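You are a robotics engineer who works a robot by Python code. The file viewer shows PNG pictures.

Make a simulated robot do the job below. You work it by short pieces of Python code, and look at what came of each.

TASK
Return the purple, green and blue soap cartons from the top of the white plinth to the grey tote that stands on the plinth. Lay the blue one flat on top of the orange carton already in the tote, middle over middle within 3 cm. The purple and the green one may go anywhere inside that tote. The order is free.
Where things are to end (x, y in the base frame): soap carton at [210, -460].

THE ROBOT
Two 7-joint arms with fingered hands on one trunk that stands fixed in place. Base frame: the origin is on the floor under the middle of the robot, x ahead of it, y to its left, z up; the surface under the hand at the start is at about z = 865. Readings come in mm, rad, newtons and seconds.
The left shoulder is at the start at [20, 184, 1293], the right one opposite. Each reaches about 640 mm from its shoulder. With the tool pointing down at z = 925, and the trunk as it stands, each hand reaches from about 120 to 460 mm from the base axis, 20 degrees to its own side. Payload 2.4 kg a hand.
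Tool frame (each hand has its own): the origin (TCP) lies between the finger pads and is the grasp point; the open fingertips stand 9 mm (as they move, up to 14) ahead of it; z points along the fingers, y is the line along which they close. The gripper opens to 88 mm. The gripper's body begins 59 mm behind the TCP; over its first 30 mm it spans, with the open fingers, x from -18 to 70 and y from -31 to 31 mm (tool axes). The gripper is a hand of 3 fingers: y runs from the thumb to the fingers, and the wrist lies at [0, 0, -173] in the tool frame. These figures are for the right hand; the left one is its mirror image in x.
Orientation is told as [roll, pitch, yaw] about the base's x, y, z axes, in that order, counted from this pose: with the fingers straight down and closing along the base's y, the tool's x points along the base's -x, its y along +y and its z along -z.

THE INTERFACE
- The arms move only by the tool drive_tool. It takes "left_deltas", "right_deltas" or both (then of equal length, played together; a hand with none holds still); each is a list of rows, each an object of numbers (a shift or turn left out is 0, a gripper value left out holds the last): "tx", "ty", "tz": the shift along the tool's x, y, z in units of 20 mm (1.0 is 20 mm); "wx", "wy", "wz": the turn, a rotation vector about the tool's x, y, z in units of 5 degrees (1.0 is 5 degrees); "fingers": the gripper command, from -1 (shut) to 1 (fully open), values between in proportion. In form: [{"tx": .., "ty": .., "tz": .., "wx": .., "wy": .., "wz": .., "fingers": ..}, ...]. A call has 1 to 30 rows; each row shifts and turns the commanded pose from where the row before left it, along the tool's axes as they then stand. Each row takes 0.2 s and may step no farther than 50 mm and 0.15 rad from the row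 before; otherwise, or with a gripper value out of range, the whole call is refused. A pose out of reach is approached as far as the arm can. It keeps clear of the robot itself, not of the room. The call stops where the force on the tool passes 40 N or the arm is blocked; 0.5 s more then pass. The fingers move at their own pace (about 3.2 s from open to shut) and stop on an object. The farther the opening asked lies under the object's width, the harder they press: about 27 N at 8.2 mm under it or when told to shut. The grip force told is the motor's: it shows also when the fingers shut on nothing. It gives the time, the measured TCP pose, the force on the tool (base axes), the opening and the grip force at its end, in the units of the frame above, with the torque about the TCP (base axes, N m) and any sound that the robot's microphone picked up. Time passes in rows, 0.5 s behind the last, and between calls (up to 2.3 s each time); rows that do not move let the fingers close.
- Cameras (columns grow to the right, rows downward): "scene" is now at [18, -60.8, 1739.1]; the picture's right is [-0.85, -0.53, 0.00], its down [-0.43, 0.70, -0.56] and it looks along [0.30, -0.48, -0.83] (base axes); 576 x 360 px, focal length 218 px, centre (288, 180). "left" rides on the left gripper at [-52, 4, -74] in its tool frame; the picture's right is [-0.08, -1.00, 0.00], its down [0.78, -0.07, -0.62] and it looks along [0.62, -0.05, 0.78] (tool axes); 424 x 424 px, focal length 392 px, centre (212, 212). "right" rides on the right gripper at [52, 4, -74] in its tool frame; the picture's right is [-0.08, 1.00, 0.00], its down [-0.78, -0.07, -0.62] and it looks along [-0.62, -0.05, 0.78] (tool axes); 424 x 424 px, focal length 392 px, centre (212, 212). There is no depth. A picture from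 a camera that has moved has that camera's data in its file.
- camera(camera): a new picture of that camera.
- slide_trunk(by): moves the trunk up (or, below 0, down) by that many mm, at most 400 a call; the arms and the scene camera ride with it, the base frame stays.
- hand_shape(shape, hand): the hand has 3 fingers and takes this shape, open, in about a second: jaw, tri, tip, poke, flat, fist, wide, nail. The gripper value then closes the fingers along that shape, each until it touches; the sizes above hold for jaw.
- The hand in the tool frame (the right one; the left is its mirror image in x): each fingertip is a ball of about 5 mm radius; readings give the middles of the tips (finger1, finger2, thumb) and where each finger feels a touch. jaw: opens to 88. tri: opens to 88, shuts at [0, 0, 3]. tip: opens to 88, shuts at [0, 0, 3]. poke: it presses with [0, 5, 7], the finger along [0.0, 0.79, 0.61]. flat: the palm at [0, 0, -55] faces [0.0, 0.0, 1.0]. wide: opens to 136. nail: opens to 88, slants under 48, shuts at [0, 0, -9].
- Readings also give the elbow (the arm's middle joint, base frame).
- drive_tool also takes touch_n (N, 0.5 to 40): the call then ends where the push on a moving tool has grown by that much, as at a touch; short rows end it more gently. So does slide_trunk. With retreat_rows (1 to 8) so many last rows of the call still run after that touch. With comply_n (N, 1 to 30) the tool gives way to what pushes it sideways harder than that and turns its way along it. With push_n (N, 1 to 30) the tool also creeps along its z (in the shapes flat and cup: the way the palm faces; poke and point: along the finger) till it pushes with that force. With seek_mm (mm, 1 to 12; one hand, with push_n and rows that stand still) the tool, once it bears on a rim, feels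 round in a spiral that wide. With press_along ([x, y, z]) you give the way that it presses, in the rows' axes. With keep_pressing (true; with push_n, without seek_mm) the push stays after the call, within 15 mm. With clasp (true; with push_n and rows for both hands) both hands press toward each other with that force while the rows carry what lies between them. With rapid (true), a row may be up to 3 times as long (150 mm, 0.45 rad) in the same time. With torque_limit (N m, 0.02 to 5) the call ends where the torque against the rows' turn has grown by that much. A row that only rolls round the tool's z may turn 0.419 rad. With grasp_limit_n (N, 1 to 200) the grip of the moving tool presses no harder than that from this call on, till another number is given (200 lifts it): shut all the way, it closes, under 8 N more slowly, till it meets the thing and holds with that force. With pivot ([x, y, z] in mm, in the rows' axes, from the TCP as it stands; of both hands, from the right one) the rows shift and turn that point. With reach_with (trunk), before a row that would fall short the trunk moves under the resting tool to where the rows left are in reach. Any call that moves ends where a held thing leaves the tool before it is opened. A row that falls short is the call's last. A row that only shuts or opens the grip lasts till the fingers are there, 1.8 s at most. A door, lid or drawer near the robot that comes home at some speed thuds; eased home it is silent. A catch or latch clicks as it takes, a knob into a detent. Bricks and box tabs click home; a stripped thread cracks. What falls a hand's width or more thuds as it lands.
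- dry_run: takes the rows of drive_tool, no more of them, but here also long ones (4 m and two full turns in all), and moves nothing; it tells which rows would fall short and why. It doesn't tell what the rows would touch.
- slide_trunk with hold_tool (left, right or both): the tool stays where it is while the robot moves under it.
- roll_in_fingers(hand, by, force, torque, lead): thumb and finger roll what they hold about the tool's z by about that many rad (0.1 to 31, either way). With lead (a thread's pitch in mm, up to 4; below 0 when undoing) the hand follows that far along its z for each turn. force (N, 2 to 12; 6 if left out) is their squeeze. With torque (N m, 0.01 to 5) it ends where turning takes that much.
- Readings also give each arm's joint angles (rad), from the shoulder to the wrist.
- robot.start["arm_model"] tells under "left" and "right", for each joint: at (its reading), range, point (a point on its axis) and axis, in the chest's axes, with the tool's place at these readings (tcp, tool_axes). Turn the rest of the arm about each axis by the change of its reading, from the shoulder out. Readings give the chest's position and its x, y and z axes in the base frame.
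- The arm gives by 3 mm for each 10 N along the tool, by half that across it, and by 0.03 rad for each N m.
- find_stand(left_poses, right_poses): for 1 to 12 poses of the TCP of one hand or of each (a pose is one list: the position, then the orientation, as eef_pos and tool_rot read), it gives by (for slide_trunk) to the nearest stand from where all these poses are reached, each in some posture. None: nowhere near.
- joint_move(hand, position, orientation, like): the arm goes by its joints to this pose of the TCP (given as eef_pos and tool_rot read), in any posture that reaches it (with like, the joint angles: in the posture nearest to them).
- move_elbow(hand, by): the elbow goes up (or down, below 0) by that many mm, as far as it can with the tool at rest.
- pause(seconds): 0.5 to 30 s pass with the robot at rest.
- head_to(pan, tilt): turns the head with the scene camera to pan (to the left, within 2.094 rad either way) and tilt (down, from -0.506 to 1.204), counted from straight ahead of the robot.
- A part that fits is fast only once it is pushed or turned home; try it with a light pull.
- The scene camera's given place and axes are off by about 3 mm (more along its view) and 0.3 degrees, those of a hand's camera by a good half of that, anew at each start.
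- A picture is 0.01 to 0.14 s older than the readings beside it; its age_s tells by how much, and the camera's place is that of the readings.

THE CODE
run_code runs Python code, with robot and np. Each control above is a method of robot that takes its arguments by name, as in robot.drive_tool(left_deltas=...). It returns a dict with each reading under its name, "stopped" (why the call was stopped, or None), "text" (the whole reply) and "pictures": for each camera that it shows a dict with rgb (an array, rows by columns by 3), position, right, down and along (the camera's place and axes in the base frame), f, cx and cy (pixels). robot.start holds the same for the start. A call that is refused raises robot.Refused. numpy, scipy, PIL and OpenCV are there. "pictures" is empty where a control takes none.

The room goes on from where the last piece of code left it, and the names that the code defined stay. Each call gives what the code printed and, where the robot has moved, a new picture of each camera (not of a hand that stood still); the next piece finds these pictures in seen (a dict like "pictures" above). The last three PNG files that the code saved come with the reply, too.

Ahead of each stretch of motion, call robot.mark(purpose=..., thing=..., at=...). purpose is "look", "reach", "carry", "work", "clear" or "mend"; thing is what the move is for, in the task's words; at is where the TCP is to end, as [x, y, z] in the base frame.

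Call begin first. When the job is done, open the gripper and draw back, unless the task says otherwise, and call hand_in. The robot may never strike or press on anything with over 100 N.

Request:
begin()

```text
The code runs in /workdir/runs/start0.
t: 0.0
left_eef_pos: [326.0, -6.8, 1397.2]
left_tool_rot: [0.0, 0.001, -0.001]
left_ft_force: [0.2, 0.3, -0.2]
left_moment: [0.0, 0.03, -0.01]
left_opening: 87.9
left_finger_force: 0.2
left_shape: jaw
left_fingertips: [[-7.1, 49.8, 2.8], [8.1, 49.4, 2.3], [0.0, -49.6, 3.1]]
left_joint angles: [2.388, -0.145, 1.318, 0.623, 2.361, 2.011, -0.726]
left_elbow: [185.9, 124.0, 1458.5]
right_eef_pos: [262.8, -367.5, 1346.2]
right_tool_rot: [0.001, -0.001, 0.001]
right_ft_force: [0.7, 0.4, 0.2]
right_moment: [0.0, 0.0, 0.01]
right_opening: 88.1
right_finger_force: 0.0
right_shape: jaw
right_fingertips: [[8.2, 48.8, 3.8], [-8.5, 48.9, 3.9], [0.6, -49.9, 2.7]]
right_joint angles: [2.429, -0.178, -1.422, 1.45, -2.405, 1.696, 0.309]
right_elbow: [176.3, -170.6, 1472.9]
trunk travel left (down, up): [-507.0, 323.0]
chest position: [-0.2, 0.1, 1293.5]
chest axes: [[1.0, 0.0, -0.0002], [0.0, 1.0, 0.0001], [0.0002, -0.0001, 1.0]]
head pan, tilt: [-1.018, 0.972]
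at 0 s; pictures: scene, right, left
```

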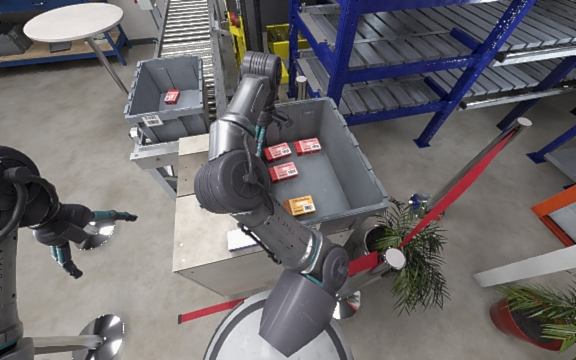

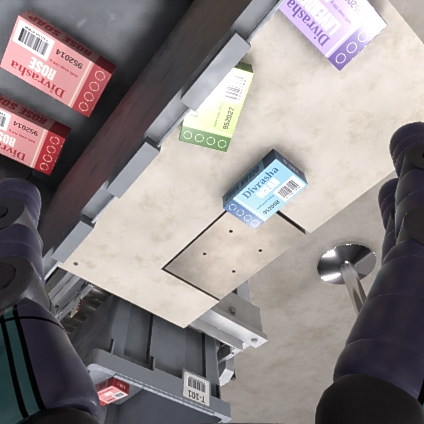

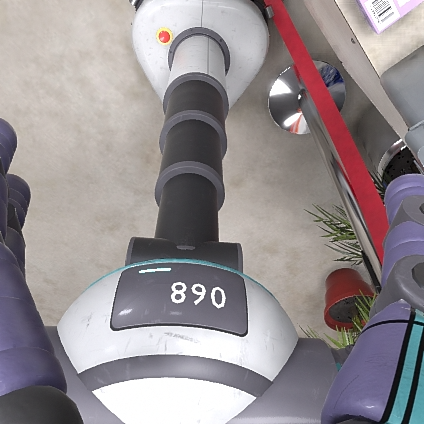

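```python
from PIL import Image
import json
P0=robot.start['pictures']
for k,p in P0.items():
    print(k,{a:(np.round(b,4).tolist() if a!='rgb' else b.shape) for a,b in p.items()})
    Image.fromarray(p['rgb']).resize((p['rgb'].shape[1]*3,p['rgb'].shape[0]*3),Image.LANCZOS).save(f'{k}0.png')
print(robot.start['arm_model'])
print(robot.start.keys())
```

```text
scene {'position': [18.0, -60.8, 1739.1], 'right': [-0.8508, -0.5255, 0.0002], 'down': [-0.4345, 0.7032, -0.5628], 'along': [0.2956, -0.4788, -0.8266], 'f': 217.8, 'cx': 288.0, 'cy': 180.0, 'age_s': 0.119, 'rgb': (360, 576, 3)}
right {'position': [211.1, -364.8, 1421.2], 'right': [0.0841, 0.9964, 0.0002], 'down': [0.7803, -0.066, 0.6218], 'along': [0.6197, -0.0522, -0.7831], 'f': 392.1, 'cx': 212.0, 'cy': 212.0, 'age_s': 0.115, 'rgb': (424, 424, 3)}
left {'position': [378.7, -1.2, 1472.0], 'right': [0.0851, -0.9964, 0.0008], 'down': [-0.7808, -0.0662, 0.6214], 'along': [-0.6191, -0.0535, -0.7836], 'f': 392.1, 'cx': 212.0, 'cy': 212.0, 'age_s': 0.116, 'rgb': (424, 424, 3)}
{'left': {'at': [2.38778, -0.14504, 1.31825, 0.62378, 2.36161, 2.00992, -0.72536], 'range': [[-1.15192, 2.96706], [-0.40143, 2.56563], [-2.56563, 2.56563], [0.03491, 2.51327], [-2.86234, 2.86234], [-2.00713, 2.00713], [-3.00197, 3.00197]], 'point': [[19.7, 123.3, 0.2], [19.7, 184.4, 0.2], [68.3, 174.1, 52.0], [183.9, 124.8, 165.7], [234.8, 95.1, 212.7], [324.9, -6.5, 276.7], [324.9, -6.6, 221.7]], 'axis': [[0.0, -1.0, 0.0001], [-0.7293, 0.0001, 0.6842], [-0.677, 0.1445, -0.7217], [0.7309, 0.2472, -0.6361], [-0.6, 0.677, -0.4263], [0.7483, 0.6633, 0.0001], [-0.0008, 0.0008, 1.0]], 'slides': [False, False, False, False, False, False, False], 'tcp': [325.0, -6.7, 103.6], 'tool_axes': [[-1.0, 0.0001, -0.0008], [0.0001, 1.0, -0.0008], [0.0008, -0.0008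, -1.0]]}, 'right': {'at': [2.42915, -0.17855, -1.42227, 1.45072, -2.40506, 1.69629, 0.30945], 'range': [[-1.15192, 2.96706], [-0.40143, 2.56563], [-2.56563, 2.56563], [0.03491, 2.51327], [-2.86234, 2.86234], [-2.00713, 2.00713], [-3.00197, 3.00197]], 'point': [[19.7, -123.1, 0.2], [19.7, -184.2, 0.3], [65.8, -171.4, 53.7], [179.5, -167.2, 179.4], [216.8, -226.3, 207.5], [262.2, -368.2, 226.3], [262.2, -368.2, 171.3]], 'axis': [[0.0, -1.0, 0.0001], [0.7569, -0.0001, -0.6535], [0.6431, 0.1777, 0.7449], [0.7314, 0.1455, -0.6662], [0.3022, -0.945, 0.1254], [0.9525, 0.3046, 0.0003], [0.0003, -0.0001, -1.0]], 'slides': [False, False, False, False, False, False, False], 'tcp': [262.3, -368.2, 53.2], 'tool_axes': [[-1.0, -0.0001, -0.0003], [-0.0001, 1.0, -0.0001], [0.0003, -0.0001, -1.0]]}}
dict_keys(['stopped', 'text', 't', 'left_eef_pos', 'left_tool_rot', 'left_ft_force', 'left_moment', 'left_opening', 'left_finger_force', 'left_shape', 'left_fingertips', 'left_joint angles', 'left_elbow', 'right_eef_pos', 'right_tool_rot', 'right_ft_force', 'right_moment', 'right_opening', 'right_finger_force', 'right_shape', 'right_fingertips', 'right_joint angles', 'right_elbow', 'trunk travel left (down, up)', 'chest position', 'chest axes', 'head pan, tilt', 'pictures', 'arm_model'])
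at 0 s; pictures: scene0.png, right0.png, left0.png
```

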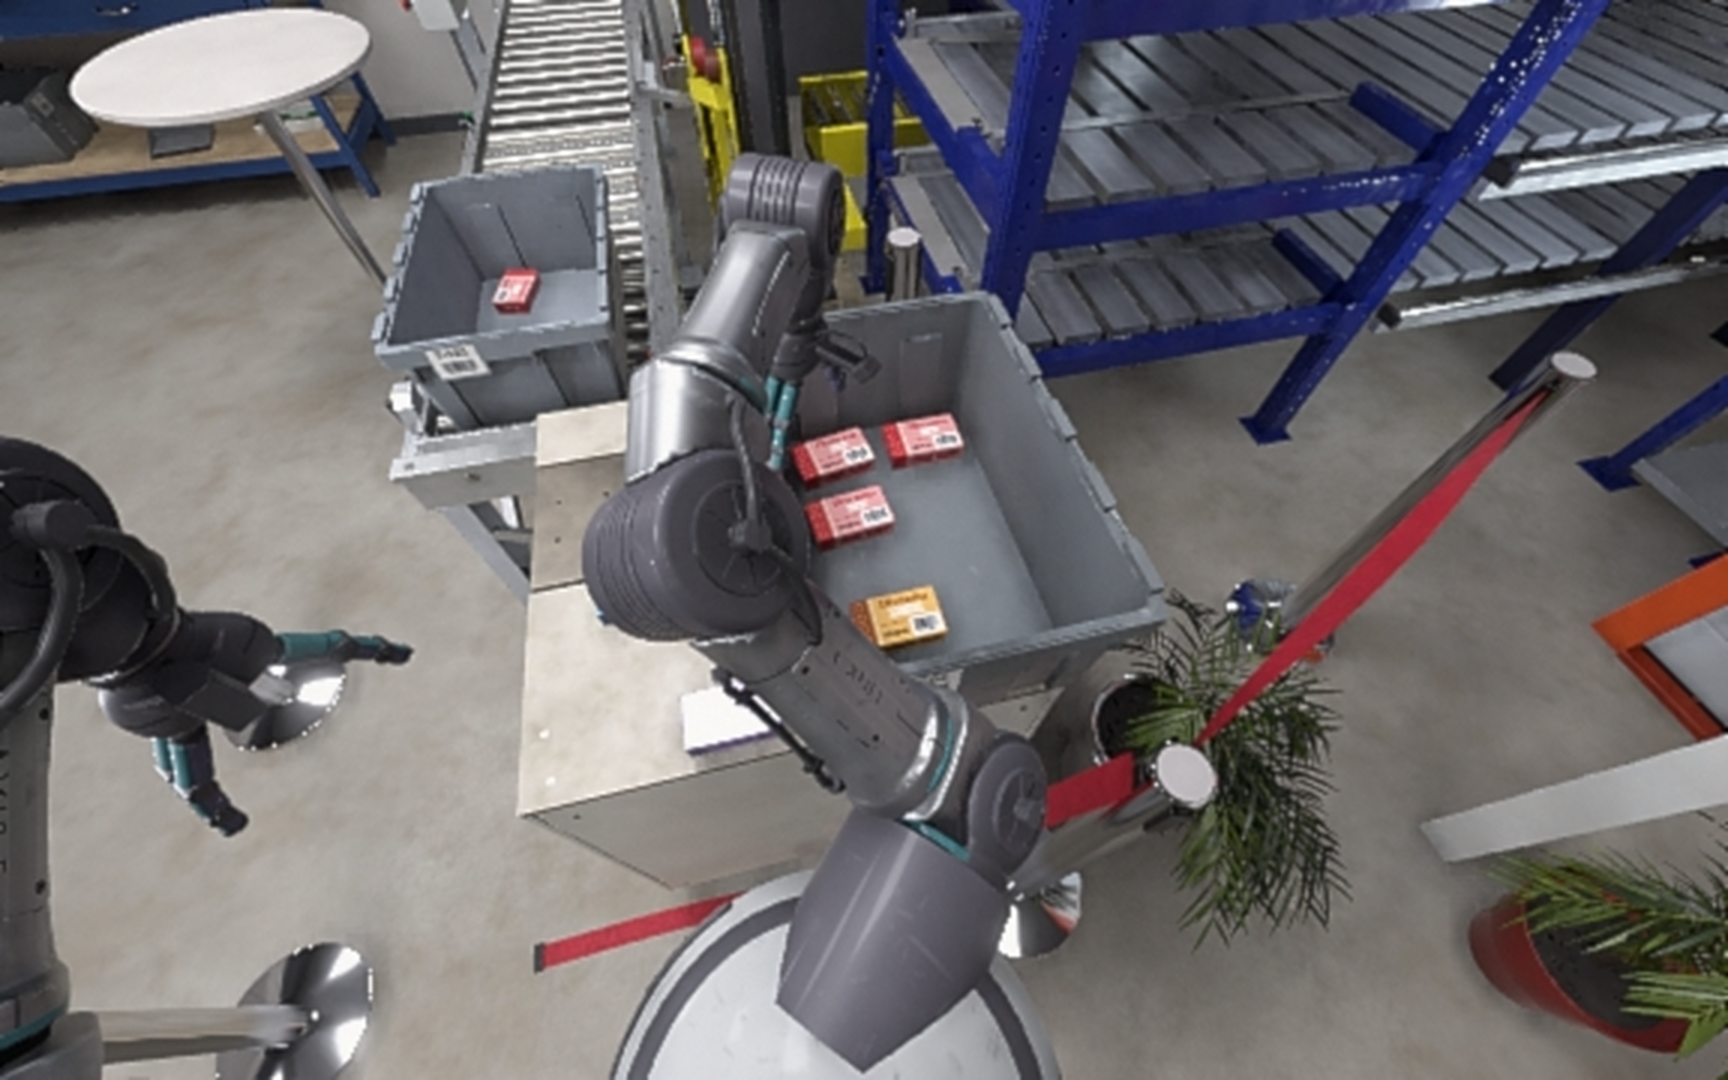

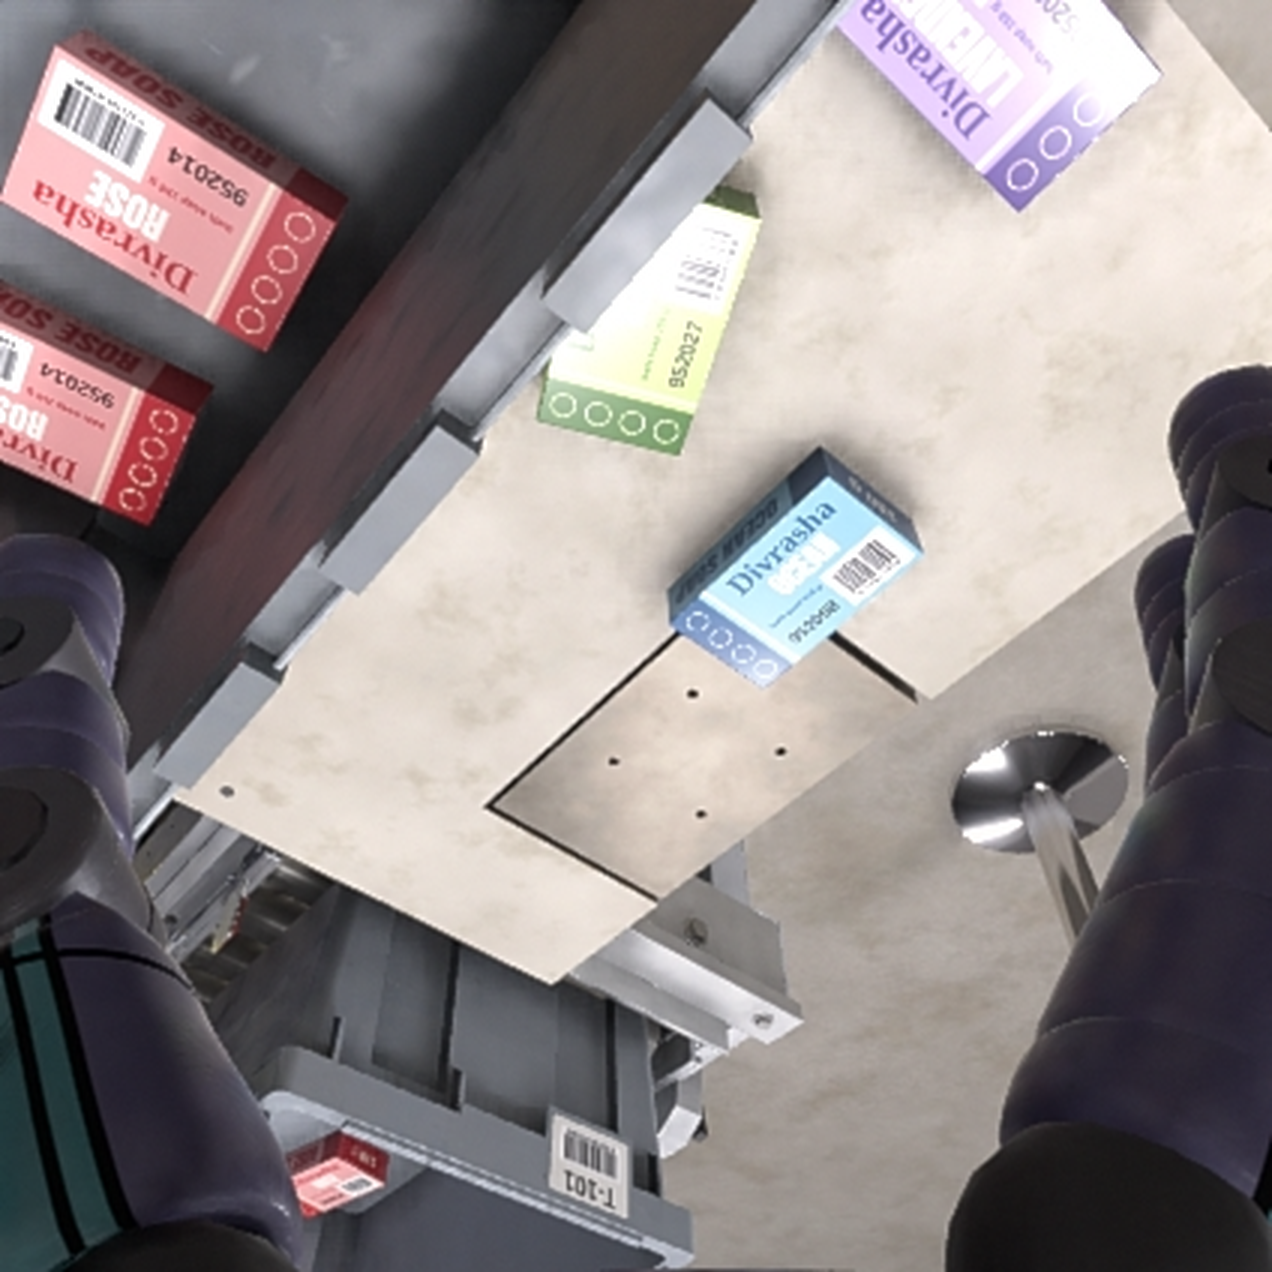

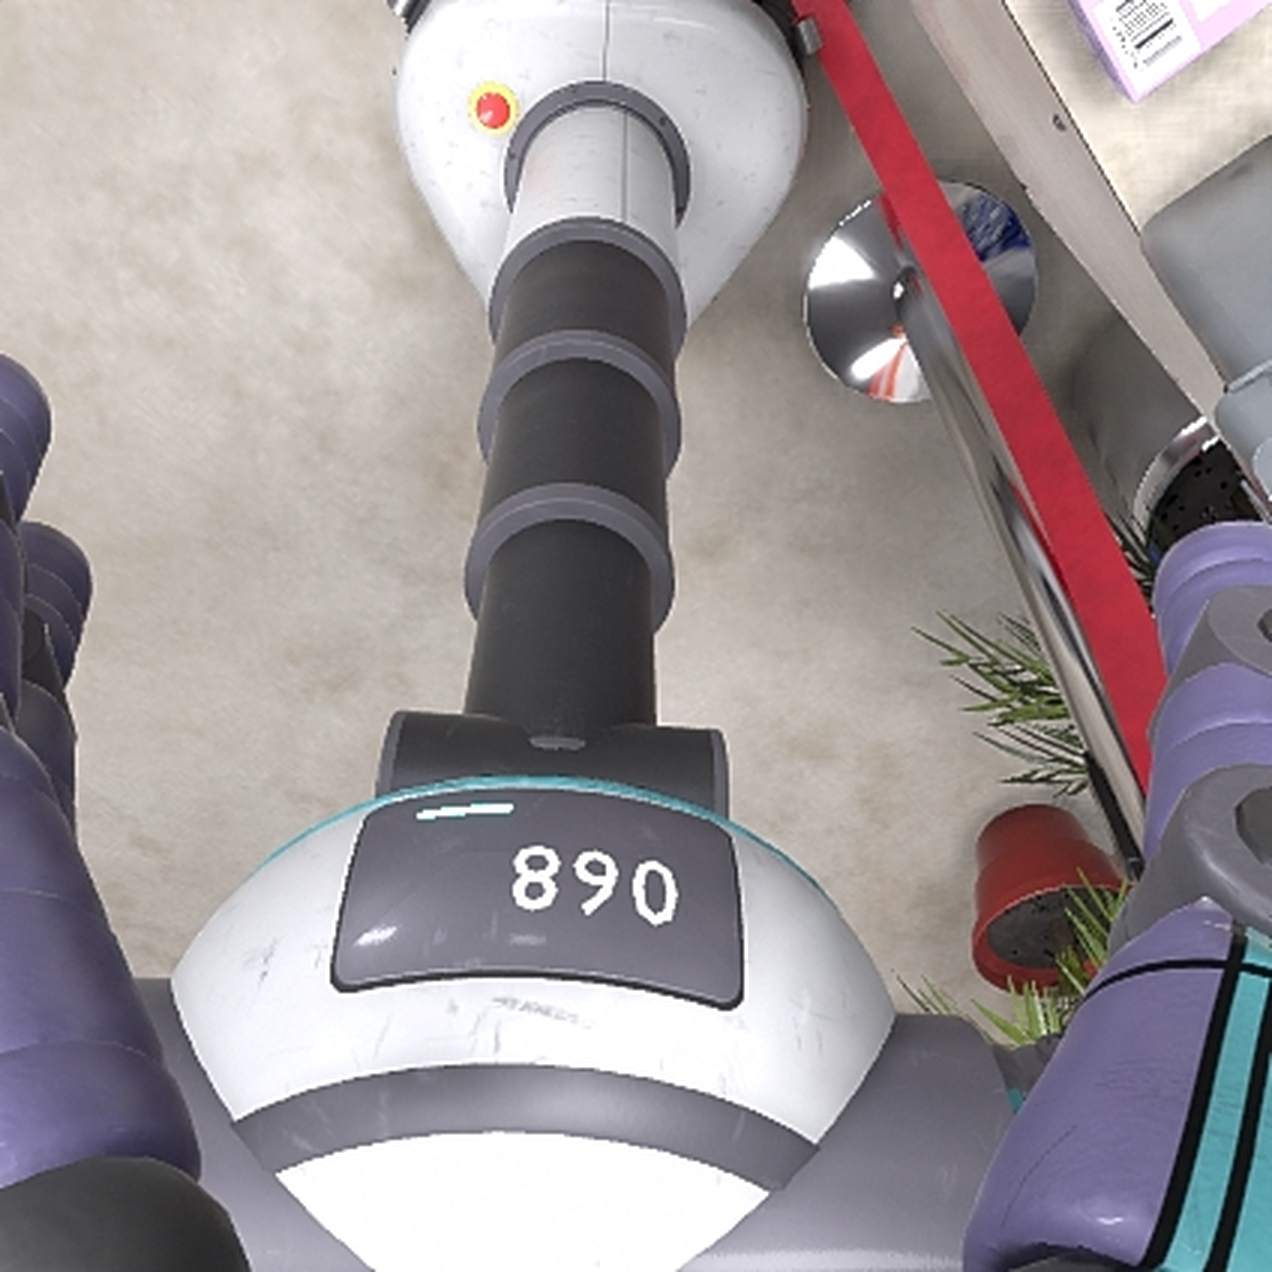

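```python
def ray(p,u,v):
    d=np.array(p['along'])+np.array(p['right'])*(u-p['cx'])/p['f']+np.array(p['down'])*(v-p['cy'])/p['f']
    return np.array(p['position'],float),d/np.linalg.norm(d)
def atz(p,u,v,z):
    o,d=ray(p,u,v); return o+d*(z-o[2])/d[2]
def proj(p,X):
    d=np.array(X,float)-np.array(p['position'])
    a=d@np.array(p['along'])
    return np.stack([p['cx']+p['f']*(d@np.array(p['right']))/a,p['cy']+p['f']*(d@np.array(p['down']))/a],-1)
def tri(obs):
    A=np.zeros((3,3));b=np.zeros(3)
    for p,u,v in obs:
        o,d=ray(p,u,v);M=np.eye(3)-np.outer(d,d);A+=M;b+=M@o
    X=np.linalg.solve(A,b)
    return X,[np.round(proj(p,X)-[u,v],1) for p,u,v in obs]
np.set_printoptions(precision=1,suppress=True)
S,R,L=P0['scene'],P0['right'],P0['left']
def T(s,r): 
    print(tri([(S,s[0]/3,s[1]/3),(R,r[0]/3,r[1]/3)]))
print('plinth corner');T((538,415),(553,984))
print('plate');T((529,592),(918,701));T((536,466),(657,902))
print('red');T((893,519),(57,47));T((880,485),(0,197));T((820,544),(347,197));T((805,483),(212,385))
for n,pts in dict(blue=[(829,474),(922,553),(764,686),(670,625)],green=[(761,221),(680,455),(537,420)],purple=[(1019,211),(1162,74),(840,25)]).items():
    for z in (895,900):
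        X=[atz(R,u/3,v/3,z) for u,v in pts]
        print(n,z,X,[round(np.linalg.norm(X[i]-X[i-1]),1) for i in range(len(X))])
print([atz(R,u/3,v/3,865) for u,v in [(821,447),(911,525),(668,593),(754,192)]])
def crop(p,box,s,name):
    im=Image.fromarray(p['rgb']).crop(box); im.resize((im.width*s,im.height*s),Image.BICUBIC).save(name)
crop(S,(220,80,410,270),7,'c1.png')
crop(R,(160,40,330,240),6,'c2.png')
```

```text
plinth corner
(array([1020.5, -499.8,  844.5]), [array([-0.1, -0.4]), array([ 0.5, -0.9])])
plate
(array([ 745.3, -220.9,  832.9]), [array([-0.3, -0.3]), array([ 0.1, -0.9])])
(array([ 928. , -408.5,  841.8]), [array([-0.1, -0.3]), array([ 0.2, -0.7])])
red
(array([ 302. , -610.2,  893.3]), [array([ 0.1, -0. ]), array([0.5, 0.4])])
(array([ 360.6, -665.6,  882.9]), [array([-0.2,  0. ]), array([-0.5, -0.3])])
(array([ 369.3, -503.2,  903.6]), [array([0.3, 0.1]), array([0.6, 1. ])])
(array([ 449.4, -584.2,  913.8]), [array([0.7, 0.3]), array([1.3, 2.6])])
blue 895 [array([ 529.7, -291.9,  895. ]), array([ 583.4, -240.9,  895. ]), array([ 671.5, -327.7,  895. ]), array([ 621.2, -380. ,  895. ])] [np.float64(127.0), np.float64(74.0), np.float64(123.6), np.float64(72.6)]
blue 900 [array([ 526.7, -292.6,  900. ]), array([ 579.9, -242.1,  900. ]), array([ 667.1, -328. ,  900. ]), array([ 617.3, -379.9,  900. ])] [np.float64(125.8), np.float64(73.3), np.float64(122.5), np.float64(71.9)]
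green 895 [array([ 396.6, -324.4,  895. ]), array([ 512.2, -367.7,  895. ]), array([ 486.3, -437.5,  895. ])] [np.float64(144.4), np.float64(123.4), np.float64(74.4)]
green 900 [array([ 394.8, -324.8,  900. ]), array([ 509.3, -367.6,  900. ]), array([ 483.7, -436.8,  900. ])] [np.float64(143.0), np.float64(122.2), np.float64(73.7)]
purple 895 [array([ 401.8, -210.2,  895. ]), array([ 349.7, -157.8,  895. ]), array([ 320. , -291.1,  895. ])] [np.float64(115.0), np.float64(73.9), np.float64(136.6)]
purple 900 [array([ 400. , -211.7,  900. ]), array([ 348.4, -159.8,  900. ]), array([ 319. , -291.8,  900. ])] [np.float64(113.9), np.float64(73.2), np.float64(135.3)]
[array([ 530.8, -292.3,  865. ]), array([ 584.9, -241.3,  865. ]), array([ 620.7, -380.5,  865. ]), array([ 393.4, -325.1,  865. ])]
at 0 s; pictures: c1.png, c2.png
```

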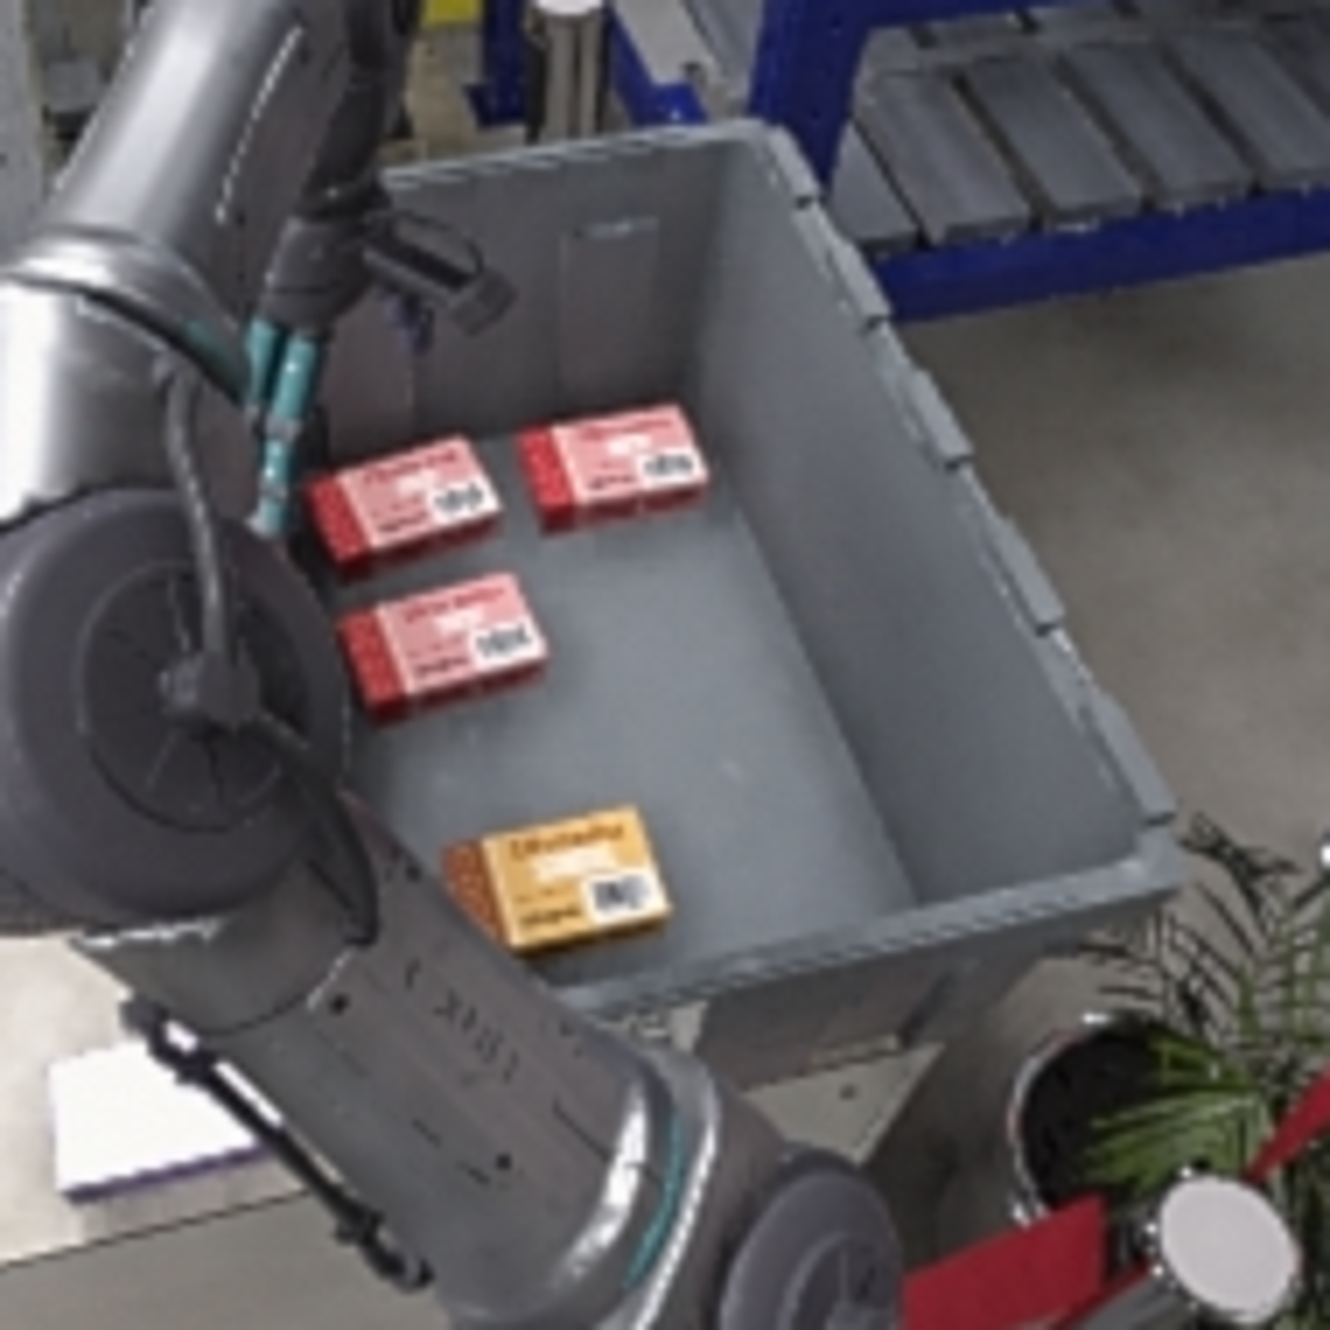

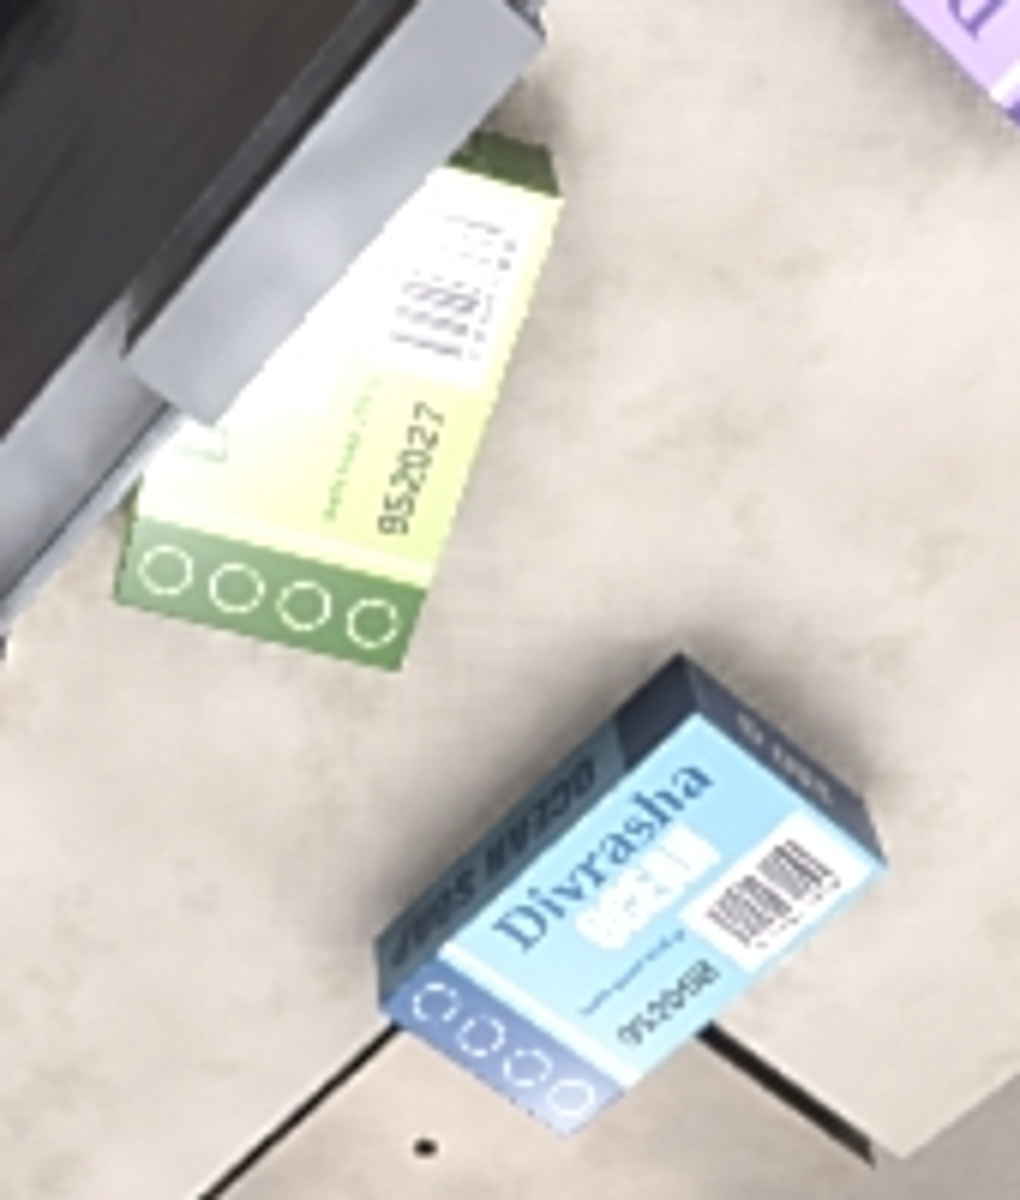

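```python
th=np.radians(-45.4)
A=np.array([np.cos(th),np.sin(th),0]);B=np.array([np.sin(th),-np.cos(th),0])
def ab(X): return np.array([X@A,X@B,X[2]])
def c1(u,v): return 220+u/7,80+v/7
for z in (1080,1110,1140,1170):
    print(z)
    print(' S far right',ab(atz(S,*c1(775,118),z)),'near right',ab(atz(S,*c1(1185,880),z)),'far edge',ab(atz(S,*c1(385,172),z)),'near outer',ab(atz(S,*c1(590,1015),z)),'near inner',ab(atz(S,*c1(555,988),z)))
    print(' S lugs near ends',[ab(atz(S,*c1(*q),z)) for q in [(820,195),(890,313),(972,455),(1065,618),(1175,812)]])
    print(' R lugs',[ab(atz(R,u/3,v/3,z)) for u,v in [(707,92),(752,137),(585,332),(543,297),(478,453),(357,593),(279,679),(192,790)]])
    print(' L corner',ab(atz(L,1215/3,415/3,z)))
print('floor',[ab(atz(S,*c1(*q),868)) for q in [(735,505),(918,900),(480,440)]])
print('orange',[atz(S,*c1(*q),900) for q in [(440,845),(637,806),(672,912),(515,945)]])
print('reds',[ab(atz(S,*c1(*q),900)) for q in [(340,615),(512,572),(550,655),(372,705),(515,430),(680,403),(710,478),(545,508)]])
print('L tote foot',ab(atz(L,1142/3,235/3,865)),ab(atz(L,1272/3,137/3,865)))
for z in(880,895): print('L purple',atz(L,1135/3,101/3,z),atz(L,1272/3,10/3,z),'S purple',atz(S,*c1(62,1190),z),atz(S,*c1(48,1062),z))
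print(tri([(S,*c1(62,1190)),(R,1162/3,74/3)]),tri([(S,*c1(48,1062)),(R,1019/3,211/3)]))
print('plinth',[ab(atz(S,u/3,v/3,865)) for u,v in [(518,814),(538,415),(780,752)]],ab(atz(L,1000/3,0/3,865)),ab(atz(L,1140/3,230/3,865)),ab(atz(R,1165/3,0,865)),ab(atz(R,1272/3,130/3,865)))
```

```text
1080
 S far right [ 931.1  447.1 1080. ] near right [ 313.9  441.2 1080. ] far edge [ 933.3  167.  1080. ] near outer [ 311.3  142.1 1080. ] near inner [ 327.7  129.8 1080. ]
 S lugs near ends [array([ 843.6,  448.7, 1080. ]), array([ 723.4,  451.4, 1080. ]), array([ 598. ,  452.9, 1080. ]), array([ 474.4,  453.9, 1080. ]), array([ 349.8,  454.5, 1080. ])]
 R lugs [array([ 458.3,   37.3, 1080. ]), array([ 458.7,   20. , 1080. ]), array([ 533.3,   19.1, 1080. ]), array([ 532.9,   35.7, 1080. ]), array([ 589.1,   19.2, 1080. ]), array([ 664. ,   18.7, 1080. ]), array([ 718.2,   19.4, 1080. ]), array([ 794.8,   16.1, 1080. ])]
 L corner [ 299.9   27.3 1080. ]
1110
 S far right [ 891.3  428.1 1110. ] near right [ 302.2  422.5 1110. ] far edge [ 893.3  160.7 1110. ] near outer [ 299.7  137.  1110. ] near inner [ 315.3  125.2 1110. ]
 S lugs near ends [array([ 807.8,  429.6, 1110. ]), array([ 693. ,  432.2, 1110. ]), array([ 573.3,  433.7, 1110. ]), array([ 455.4,  434.6, 1110. ]), array([ 336.4,  435.2, 1110. ])]
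 R lugs [array([ 453.9,   43.4, 1110. ]), array([ 454.3,   27.5, 1110. ]), array([ 522.3,   26.7, 1110. ]), array([ 521.9,   41.9, 1110. ]), array([ 573.2,   26.8, 1110. ]), array([ 641.5,   26.4, 1110. ]), array([ 690.9,   27. , 1110. ]), array([ 760.8,   24. , 1110. ])]
 L corner [ 297.4    4.6 1110. ]
1140
 S far right [ 851.5  409.2 1140. ] near right [ 290.4  403.7 1140. ] far edge [ 853.4  154.5 1140. ] near outer [ 288.   131.9 1140. ] near inner [ 303.   120.7 1140. ]
 S lugs near ends [array([ 771.9,  410.5, 1140. ]), array([ 662.7,  413. , 1140. ]), array([ 548.6,  414.4, 1140. ]), array([ 436.3,  415.3, 1140. ]), array([ 323. ,  415.8, 1140. ])]
 R lugs [array([ 449.4,   49.4, 1140. ]), array([ 449.8,   35.1, 1140. ]), array([ 511.3,   34.3, 1140. ]), array([ 510.9,   48. , 1140. ]), array([ 557.3,   34.5, 1140. ]), array([ 619.,   34., 1140.]), array([ 663.7,   34.6, 1140. ]), array([ 726.8,   31.9, 1140. ])]
 L corner [ 294.9  -18.  1140. ]
1170
 S far right [ 811.6  390.2 1170. ] near right [ 278.7  385.  1170. ] far edge [ 813.5  148.2 1170. ] near outer [ 276.4  126.8 1170. ] near inner [ 290.6  116.1 1170. ]
 S lugs near ends [array([ 736. ,  391.5, 1170. ]), array([ 632.3,  393.8, 1170. ]), array([ 523.9,  395.2, 1170. ]), array([ 417.3,  396. , 1170. ]), array([ 309.7,  396.5, 1170. ])]
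 R lugs [array([ 445. ,   55.4, 1170. ]), array([ 445.4,   42.6, 1170. ]), array([ 500.3,   41.9, 1170. ]), array([ 499.9,   54.2, 1170. ]), array([ 541.3,   42.1, 1170. ]), array([ 596.5,   41.7, 1170. ]), array([ 636.4,   42.2, 1170. ]), array([ 692.8,   39.8, 1170. ])]
 L corner [ 292.3  -40.7 1170. ]
floor [array([764.3, 393.4, 868. ]), array([421.7, 401.5, 868. ]), array([873. , 220.3, 868. ])]
orange [array([ 279.6, -441.7,  900. ]), array([ 188.1, -531.3,  900. ]), array([ 134.7, -476.8,  900. ]), array([ 204.7, -407.8,  900. ])]
reds [array([703.1,  81.6, 900. ]), array([713.6, 206.7, 900. ]), array([637.5, 214.8, 900. ]), array([624.2,  89.2, 900. ]), array([847.2, 241.5, 900. ]), array([846.6, 371.7, 900. ]), array([767.6, 370.4, 900. ]), array([766.4, 244.2, 900. ])]
L tote foot [330.9  65.4 865. ] [401.2  60.8 865. ]
L purple [ 252.1 -249.   880. ] [ 295.  -297.2  880. ] S purple [ 348.  -154.7  880. ] [ 403.8 -207.8  880. ]
L purple [ 255.3 -242.7  895. ] [ 297.1 -289.7  895. ] S purple [ 342.2 -153.   895. ] [ 397.1 -205.2  895. ]
(array([ 350.1, -153.9,  882.4]), [array([-0.7, -0.3]), array([-0.4, -2.4])]) (array([ 404.4, -207.1,  882.9]), [array([-0.4, -0.2]), array([-0.2, -1.3])])
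plinth [array([ 326.4, -354.9,  865. ]), array([1045.5, -365.6,  865. ]), array([329.4, -21.6, 865. ])] [327.7 -78.8 865. ] [331.2  62.3 865. ] [ 337.5 -128.1  865. ] [ 336.3 -209.8  865. ]
at 0 s; pictures: none, as the robot has not moved
```

```python
from scipy.spatial.transform import Rotation as Rot
print('blue corner in S',proj(S,[583.4,-240.9,895])*3)
pb=atz(L,900/3,290/3,30);print('post base',pb,ab(pb))
for z in(900,950,1000): print('post top',atz(S,1185/3,775/3,z))
for z in(850,900,950): print('belt',z,[ab(atz(S,u/3,v/3,z)) for u,v in[(538,945),(730,897),(1048,785),(1130,755)]],[ab(atz(L,u/3,v/3,z)) for u,v in[(845,0),(1180,530)]])
AM=robot.start['arm_model']['right']
Q0=np.array(AM['at']);PT=np.array(AM['point']);AX=np.array(AM['axis']);AX/=np.linalg.norm(AX,axis=1)[:,None];RG=np.array(AM['range'])
def rodr(a,t):
    K=np.array([[0,-a[2],a[1]],[a[2],0,-a[0]],[-a[1],a[0],0]]);return np.eye(3)+np.sin(t)*K+(1-np.cos(t))*K@K
def fk(q,cz):
    Rm=np.eye(3);t=np.array([0,0,cz],float);pts=[];axs=[]
    for i in range(7):
        pts.append(Rm@PT[i]+t);axs.append(Rm@AX[i])
        r=rodr(AX[i],q[i]-Q0[i]); t=t+Rm@(PT[i]-r@PT[i]);Rm=Rm@r
    return Rm@np.array(AM['tcp'])+t,Rm@np.array(AM['tool_axes']).T,np.array(pts),np.array(axs)
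R0=np.diag([-1.,1,-1])
def rpy2R(r): return Rot.from_euler('xyz',r).as_matrix()@R0
def R2rpy(M): return Rot.from_matrix(M@R0.T).as_euler('xyz')
def ori(yaw,lean=0,side=0):
    # lean>0: fingers point toward the yaw direction
    return Rot.from_euler('xyz',np.radians([side,-lean,yaw])).as_matrix()@R0
r=robot.dry_run(right_deltas=[dict(tx=-70/20,ty=140/20,tz=460/20)])
print(r)
for lean in (45,55,65,75):
    print(lean,robot.find_stand(right_poses=[[578,-288,882,*R2rpy(ori(-44.3,lean))]])['text'])
for lean in (0,10,20,30):
    print(lean,robot.find_stand(right_poses=[[441,-381,882,*R2rpy(ori(-20.5,lean))]])['text'])
```

```text
blue corner in S [598.4 610.6]
post base [-174.  -385.7   30. ] [152.5 394.7  30. ]
post top [-209.2 -455.6  900. ]
post top [-195.7 -432.   950. ]
post top [-182.2 -408.5 1000. ]
belt 850 [array([ 177.2, -329.3,  850. ]), array([ 176.7, -107.3,  850. ]), array([213.2, 313.6, 850. ]), array([225.1, 435.8, 850. ])] [array([ 272.9, -120.9,  850. ]), array([269.9, 264.6, 850. ])]
belt 900 [array([ 170.4, -309.1,  900. ]), array([169.9, -99.5, 900. ]), array([204.3, 297.6, 900. ]), array([215.6, 413. , 900. ])] [array([ 272.4, -132.8,  900. ]), array([269.7, 221.7, 900. ])]
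belt 950 [array([ 163.6, -288.9,  950. ]), array([163.1, -91.8, 950. ]), array([195.5, 281.7, 950. ]), array([206. , 390.1, 950. ])] [array([ 271.9, -144.7,  950. ]), array([269.4, 178.8, 950. ])]
{'stopped': None, 'text': 'every row is in reach\nright fingertips at the last pose, as now bent (base frame): [[325.0, -179.0, 882.0], [341.0, -179.0, 882.0], [333.0, -278.0, 883.0]]', 'every row is in reach': '', 'right fingertips at the last pose, as now bent (base frame)': [[325.0, -179.0, 882.0], [341.0, -179.0, 882.0], [333.0, -278.0, 883.0]], 'pictures': {}}
45 by: None
55 by: None
65 by: None
75 by: -400.0
0 by: None
10 by: -200.0
20 by: -200.0
30 by: -200.0
at 0 s; pictures: scene
```

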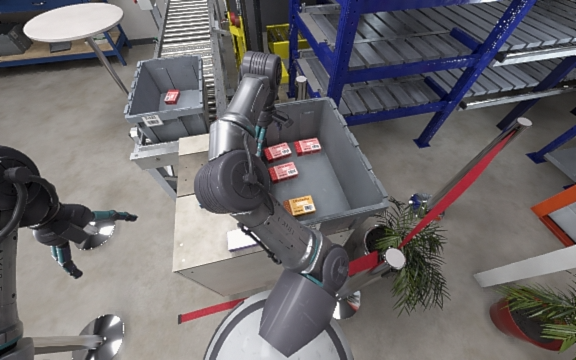

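```python
def row(p0,M0,p1,M1,f=None):
    t=M0.T@(np.array(p1)-np.array(p0))/20; w=np.degrees(Rot.from_matrix(M0.T@M1).as_rotvec())/5
    d=dict(tx=float(t[0]),ty=float(t[1]),tz=float(t[2]),wx=float(w[0]),wy=float(w[1]),wz=float(w[2]))
    if f is not None:d['fingers']=float(f)
    return d
cur=robot.start
def pose(r=None):
    r=r or cur
    return np.array(r['right_eef_pos'],float),rpy2R(r['right_tool_rot'])
p,M=pose()
SH=np.array([19.7,-184.2,1293.5])
for lean in (55,65,75):
  for ag in (595,605,615,630):
    Mt=ori(-44.3,lean); X=ag*A-210*B
    X[2]=1293.5-40-173*np.cos(np.radians(lean))
    W=X-173*Mt[:,2]
    r=robot.dry_run(right_deltas=[row(p,M,X,Mt)])
    print(lean,ag,round(np.linalg.norm(W-SH),1),r['text'][:400].split('right fingertips')[0])
for q4 in (0.035,0.1,0.2,0.3,0.4,0.5,0.6,0.7,0.8):
    q=Q0.copy();q[3]=q4;pts=fk(q,0)[2];print(q4,np.linalg.norm(pts[5]-pts[1]))
```

```text
55 595 448.0 every row is in reach

55 605 455.0 every row is in reach

55 615 462.0 every row is in reach

55 630 472.8 right hand would fall short: row 1 (row 1: the arm is stretched; short by 11.0 mm and 0.035 rad; no clear posture reaches the last pose from here; with reach_with the robot looks for a place from which the rows are in reach)

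65 595 437.6 every row is in reach

65 605 444.3 every row is in reach

65 615 451.2 every row is in reach

65 630 461.8 every row is in reach

75 595 430.6 every row is in reach

75 605 437.2 every row is in reach

75 615 444.0 every row is in reach

75 630 454.4 every row is in reach

0.035 460.85091635337216
0.1 462.0475404821909
0.2 462.93682420318027
0.3 462.6708120421448
0.4 461.250172011435
0.5 458.67847175865194
0.6 454.962170116976
0.7 450.11060183644514
0.8 444.1359555842899
at 0 s; pictures: scene
```

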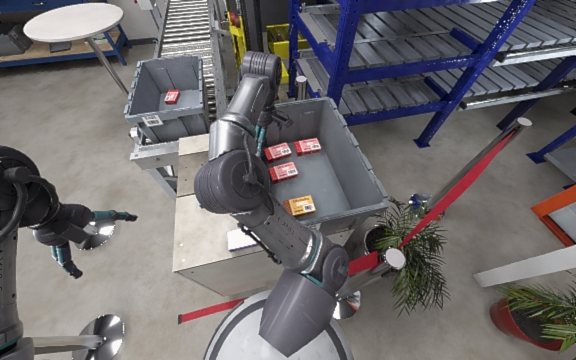

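```python
from scipy.spatial import cKDTree
from scipy.optimize import least_squares
def W3(a,b,z): return a*A+b*B+np.array([0,0,z])
def rect(a0,a1,b0,b1,z,s=4):
    aa=np.arange(a0,a1+1,s);bb=np.arange(b0,b1+1,s)
    return [W3(a,b,z) for a in aa for b in(b0,b1)]+[W3(a,b,z) for b in bb for a in(a0,a1)]
cl=[]
for z in np.arange(865,1106,5):
    k=(z-865)/240; cl+=rect(333-16*k,860+16*k,62-17*k,399+17*k,z)
for z in(1080,1090,1100,1108):
    for e in(0,10,20): cl+=rect(299+e,895-e,26+e,435-e,z)
TREE=cKDTree(np.array(cl))
def spheres(q,cz):
    t,Mx,pts,axs=fk(q,cz)
    s,e,w=pts[1],pts[3],pts[5]
    ua=axs[2];fa=axs[4]
    out={}
    out['upper']=[(s+ua*d,48 if d<30 else 42) for d in np.arange(0,215,15)]
    out['elbow']=[(e+axs[3]*d,48) for d in(-15,0,15)]
    out['fore']=[(w-fa*d,27+9*min(d/150,1)) for d in np.arange(0,190,10)]
    out['wrist']=[(w+axs[5]*d,30) for d in(-14,0,14)]
    out['hand']=[(t+Mx@np.array([0,0,-d]),31) for d in(150,130,110,90,80)]
    out['cam']=[(t+Mx@np.array(v),22) for v in([40,0,-100],[62,-8,-85],[62,12,-85],[70,0,-100])]
    return out
def clear(q,cz):
    res={}
    for k,v in spheres(q,cz).items():
        C=np.array([c for c,r in v]);r=np.array([r for c,r in v])
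        d=TREE.query(C)[0]
        dp=np.hypot(np.maximum(328-C@A,0),np.maximum(C[:,2]-865,0))
        res[k]=int(round((np.minimum(d,dp)-r).min()))
    return res
def swivel(q):
    t,Mx,pts,axs=fk(q,0)
    n=pts[5]-pts[1];n/=np.linalg.norm(n)
    e=np.cross(n,axs[3])*SG
    up=np.array([0,0,1.])-n*n[2];up/=np.linalg.norm(up); rt=np.cross(n,up)
    return np.degrees(np.arctan2(e@rt,e@up))   # 0 = elbow up, + = elbow to the right (outward)
SG=1
t_,M_,pts_,axs_=fk(Q0,0);n_=pts_[5]-pts_[1]
SG=np.sign(np.cross(n_,axs_[3])@(pts_[3]-pts_[1]))
def ik(X,Mt,cz,sw,q0):
    def f(q):
        t,Mx,_,_=fk(q,cz)
        return np.r_[t-X,200*Rot.from_matrix(Mx@Mt.T).as_rotvec(),0.3*((swivel(q)-sw+180)%360-180)]
    lo=RG[:,0].copy();lo[3]=0.25
    r=least_squares(f,np.clip(q0,lo+1e-3,RG[:,1]-1e-3),bounds=(lo,RG[:,1]),max_nfev=60)
    return r.x,np.linalg.norm(r.fun[:6])
def show(tag,X,Mt,cz,sw,q0=None):
    q,e=ik(np.array(X,float),Mt,cz,sw,Q0 if q0 is None else q0)
    pts=fk(q,cz)[2]
    print(tag,'cz',cz,'sw',round(swivel(q)),'err',round(e,1),'d',round(np.linalg.norm(pts[5]-pts[1])),np.round(q,2).tolist(),clear(q,cz));return q
print(swivel(Q0),clear(Q0,1293.5))
for sw in(-30,0,30,60,90): show('purple',[332,-227,882],ori(44.7),1293.5,sw)
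for sw in(-60,-30,0,30,60): show('place',W3(400,315,886),ori(44.7),1293.5,sw)
for cz in(1180,1220,1250):
  for sw in(-40,-20,0,20): show('green',[432,-378,882],ori(-20.5,22,-10),cz,sw)
for cz in(960,1000,1040):
  for sw in(-40,0,40,90): show('blue',W3(608,-210,882),ori(-44.3,60),cz,sw)
```

```text
-56.08042688083276 {'upper': 193, 'elbow': 313, 'fore': 355, 'wrist': 382, 'hand': 289, 'cam': 307}
purple cz 1293.5 sw -30 err 0.0 d 395 [1.49, -0.16, -0.42, 1.32, -1.93, 0.44, -0.19] {'upper': 146, 'elbow': 126, 'fore': 77, 'wrist': 63, 'hand': 66, 'cam': 39}
purple cz 1293.5 sw -5 err 0.2 d 395 [1.55, 0.09, -0.06, 1.32, -2.86, 0.24, 0.43] {'upper': 144, 'elbow': 117, 'fore': 66, 'wrist': 63, 'hand': 66, 'cam': 39}
purple cz 1293.5 sw -4 err 1.3 d 395 [1.56, 0.1, -0.06, 1.33, -2.86, 0.23, 0.42] {'upper': 144, 'elbow': 117, 'fore': 65, 'wrist': 62, 'hand': 66, 'cam': 38}
purple cz 1293.5 sw -4 err 2.3 d 394 [1.56, 0.1, -0.05, 1.33, -2.86, 0.23, 0.42] {'upper': 144, 'elbow': 117, 'fore': 64, 'wrist': 61, 'hand': 66, 'cam': 37}
purple cz 1293.5 sw -3 err 3.5 d 394 [1.56, 0.11, -0.04, 1.34, -2.86, 0.22, 0.41] {'upper': 144, 'elbow': 117, 'fore': 62, 'wrist': 60, 'hand': 66, 'cam': 37}
place cz 1293.5 sw -60 err 0.0 d 400 [1.18, 0.88, -0.5, 1.28, -1.5, 0.78, -1.54] {'upper': 95, 'elbow': 62, 'fore': 48, 'wrist': 36, 'hand': 43, 'cam': 1}
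place cz 1293.5 sw -30 err 0.0 d 400 [1.38, 1.16, -0.25, 1.28, -2.0, 0.46, -1.44] {'upper': 129, 'elbow': 98, 'fore': 47, 'wrist': 36, 'hand': 43, 'cam': 1}
place cz 1293.5 sw -5 err 0.2 d 400 [1.48, 1.4, 0.01, 1.28, -2.86, 0.28, -0.88] {'upper': 141, 'elbow': 110, 'fore': 40, 'wrist': 39, 'hand': 42, 'cam': 1}
place cz 1293.5 sw -5 err 1.3 d 399 [1.49, 1.41, 0.01, 1.29, -2.86, 0.28, -0.89] {'upper': 141, 'elbow': 110, 'fore': 39, 'wrist': 38, 'hand': 42, 'cam': 0}
place cz 1293.5 sw -5 err 2.3 d 399 [1.5, 1.42, 0.01, 1.29, -2.86, 0.27, -0.89] {'upper': 141, 'elbow': 110, 'fore': 38, 'wrist': 37, 'hand': 41, 'cam': 0}
green cz 1180 sw -40 err 0.0 d 415 [1.66, 0.03, -0.66, 1.15, -2.06, 0.4, 0.98] {'upper': 55, 'elbow': 50, 'fore': 43, 'wrist': 38, 'hand': 59, 'cam': 46}
green cz 1180 sw -20 err 0.0 d 415 [1.75, 0.19, -0.37, 1.15, -2.77, 0.27, 1.43] {'upper': 61, 'elbow': 50, 'fore': 30, 'wrist': 37, 'hand': 59, 'cam': 46}
green cz 1180 sw -18 err 0.8 d 414 [1.76, 0.21, -0.34, 1.15, -2.86, 0.26, 1.49] {'upper': 62, 'elbow': 50, 'fore': 28, 'wrist': 36, 'hand': 59, 'cam': 45}
green cz 1180 sw -17 err 1.7 d 414 [1.76, 0.22, -0.33, 1.16, -2.86, 0.25, 1.48] {'upper': 62, 'elbow': 50, 'fore': 27, 'wrist': 36, 'hand': 59, 'cam': 44}
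green cz 1220 sw -40 err 0.0 d 430 [1.52, 0.08, -0.62, 0.99, -2.12, 0.37, 1.08] {'upper': 66, 'elbow': 46, 'fore': 39, 'wrist': 38, 'hand': 59, 'cam': 46}
green cz 1220 sw -20 err 0.0 d 430 [1.59, 0.22, -0.32, 0.99, -2.85, 0.26, 1.52] {'upper': 74, 'elbow': 49, 'fore': 28, 'wrist': 37, 'hand': 59, 'cam': 46}
green cz 1220 sw -19 err 0.9 d 429 [1.59, 0.23, -0.31, 0.99, -2.86, 0.25, 1.52] {'upper': 74, 'elbow': 50, 'fore': 27, 'wrist': 36, 'hand': 59, 'cam': 45}
green cz 1220 sw -19 err 1.9 d 429 [1.6, 0.23, -0.3, 1.0, -2.86, 0.25, 1.52] {'upper': 75, 'elbow': 50, 'fore': 26, 'wrist': 35, 'hand': 59, 'cam': 44}
green cz 1250 sw -40 err 0.0 d 443 [1.39, 0.12, -0.59, 0.81, -2.25, 0.36, 1.24] {'upper': 69, 'elbow': 38, 'fore': 33, 'wrist': 37, 'hand': 59, 'cam': 46}
green cz 1250 sw -22 err 0.1 d 443 [1.44, 0.23, -0.31, 0.82, -2.86, 0.29, 1.58] {'upper': 76, 'elbow': 43, 'fore': 25, 'wrist': 37, 'hand': 59, 'cam': 45}
green cz 1250 sw -21 err 1.1 d 443 [1.44, 0.24, -0.3, 0.82, -2.86, 0.28, 1.57] {'upper': 76, 'elbow': 44, 'fore': 24, 'wrist': 36, 'hand': 59, 'cam': 45}
green cz 1250 sw -21 err 2.2 d 442 [1.45, 0.24, -0.29, 0.83, -2.86, 0.28, 1.56] {'upper': 77, 'elbow': 45, 'fore': 23, 'wrist': 35, 'hand': 59, 'cam': 44}
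blue cz 960 sw -60 err 0.9 d 449 [1.77, -0.3, -1.02, 0.72, -2.86, 0.55, 2.52] {'upper': 90, 'elbow': 82, 'fore': 77, 'wrist': 64, 'hand': 26, 'cam': -16}
blue cz 960 sw -59 err 2.7 d 448 [1.78, -0.31, -1.0, 0.74, -2.86, 0.54, 2.51] {'upper': 89, 'elbow': 82, 'fore': 78, 'wrist': 65, 'hand': 27, 'cam': -15}
blue cz 960 sw -58 err 4.5 d 447 [1.79, -0.31, -0.99, 0.75, -2.86, 0.53, 2.5] {'upper': 88, 'elbow': 81, 'fore': 79, 'wrist': 67, 'hand': 27, 'cam': -14}
blue cz 960 sw -57 err 6.8 d 446 [1.81, -0.3, -0.96, 0.77, -2.86, 0.51, 2.48] {'upper': 87, 'elbow': 79, 'fore': 80, 'wrist': 68, 'hand': 28, 'cam': -13}
blue cz 1000 sw -63 err 1.1 d 450 [1.66, -0.31, -1.07, 0.7, -2.86, 0.51, 2.61] {'upper': 75, 'elbow': 77, 'fore': 77, 'wrist': 64, 'hand': 26, 'cam': -16}
blue cz 1000 sw -62 err 3.0 d 449 [1.67, -0.31, -1.05, 0.72, -2.86, 0.49, 2.59] {'upper': 75, 'elbow': 76, 'fore': 78, 'wrist': 65, 'hand': 27, 'cam': -15}
blue cz 1000 sw -61 err 4.9 d 448 [1.69, -0.31, -1.03, 0.74, -2.86, 0.48, 2.58] {'upper': 74, 'elbow': 75, 'fore': 80, 'wrist': 67, 'hand': 28, 'cam': -14}
blue cz 1000 sw -60 err 7.3 d 447 [1.7, -0.31, -1.01, 0.76, -2.86, 0.46, 2.56] {'upper': 73, 'elbow': 74, 'fore': 81, 'wrist': 68, 'hand': 29, 'cam': -13}
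blue cz 1040 sw -40 err 0.0 d 455 [1.63, -0.19, -0.68, 0.6, -0.44, -0.52, -0.12] {'upper': 42, 'elbow': 53, 'fore': 77, 'wrist': 61, 'hand': 26, 'cam': -16}
blue cz 1040 sw 0 err 0.0 d 455 [1.7, -0.01, 0.0, 0.6, -1.3, -0.68, 0.12] {'upper': 9, 'elbow': 33, 'fore': 77, 'wrist': 61, 'hand': 26, 'cam': -16}
blue cz 1040 sw 40 err 0.0 d 455 [1.63, 0.18, 0.68, 0.6, -1.96, -0.89, 0.1] {'upper': -9, 'elbow': 29, 'fore': 65, 'wrist': 61, 'hand': 26, 'cam': -16}
blue cz 1040 sw 90 err 0.0 d 455 [1.41, 0.28, 1.57, 0.6, -2.68, -1.09, -0.11] {'upper': -10, 'elbow': 26, 'fore': 64, 'wrist': 61, 'hand': 26, 'cam': -16}
at 0 s; pictures: none, as the robot has not moved
```

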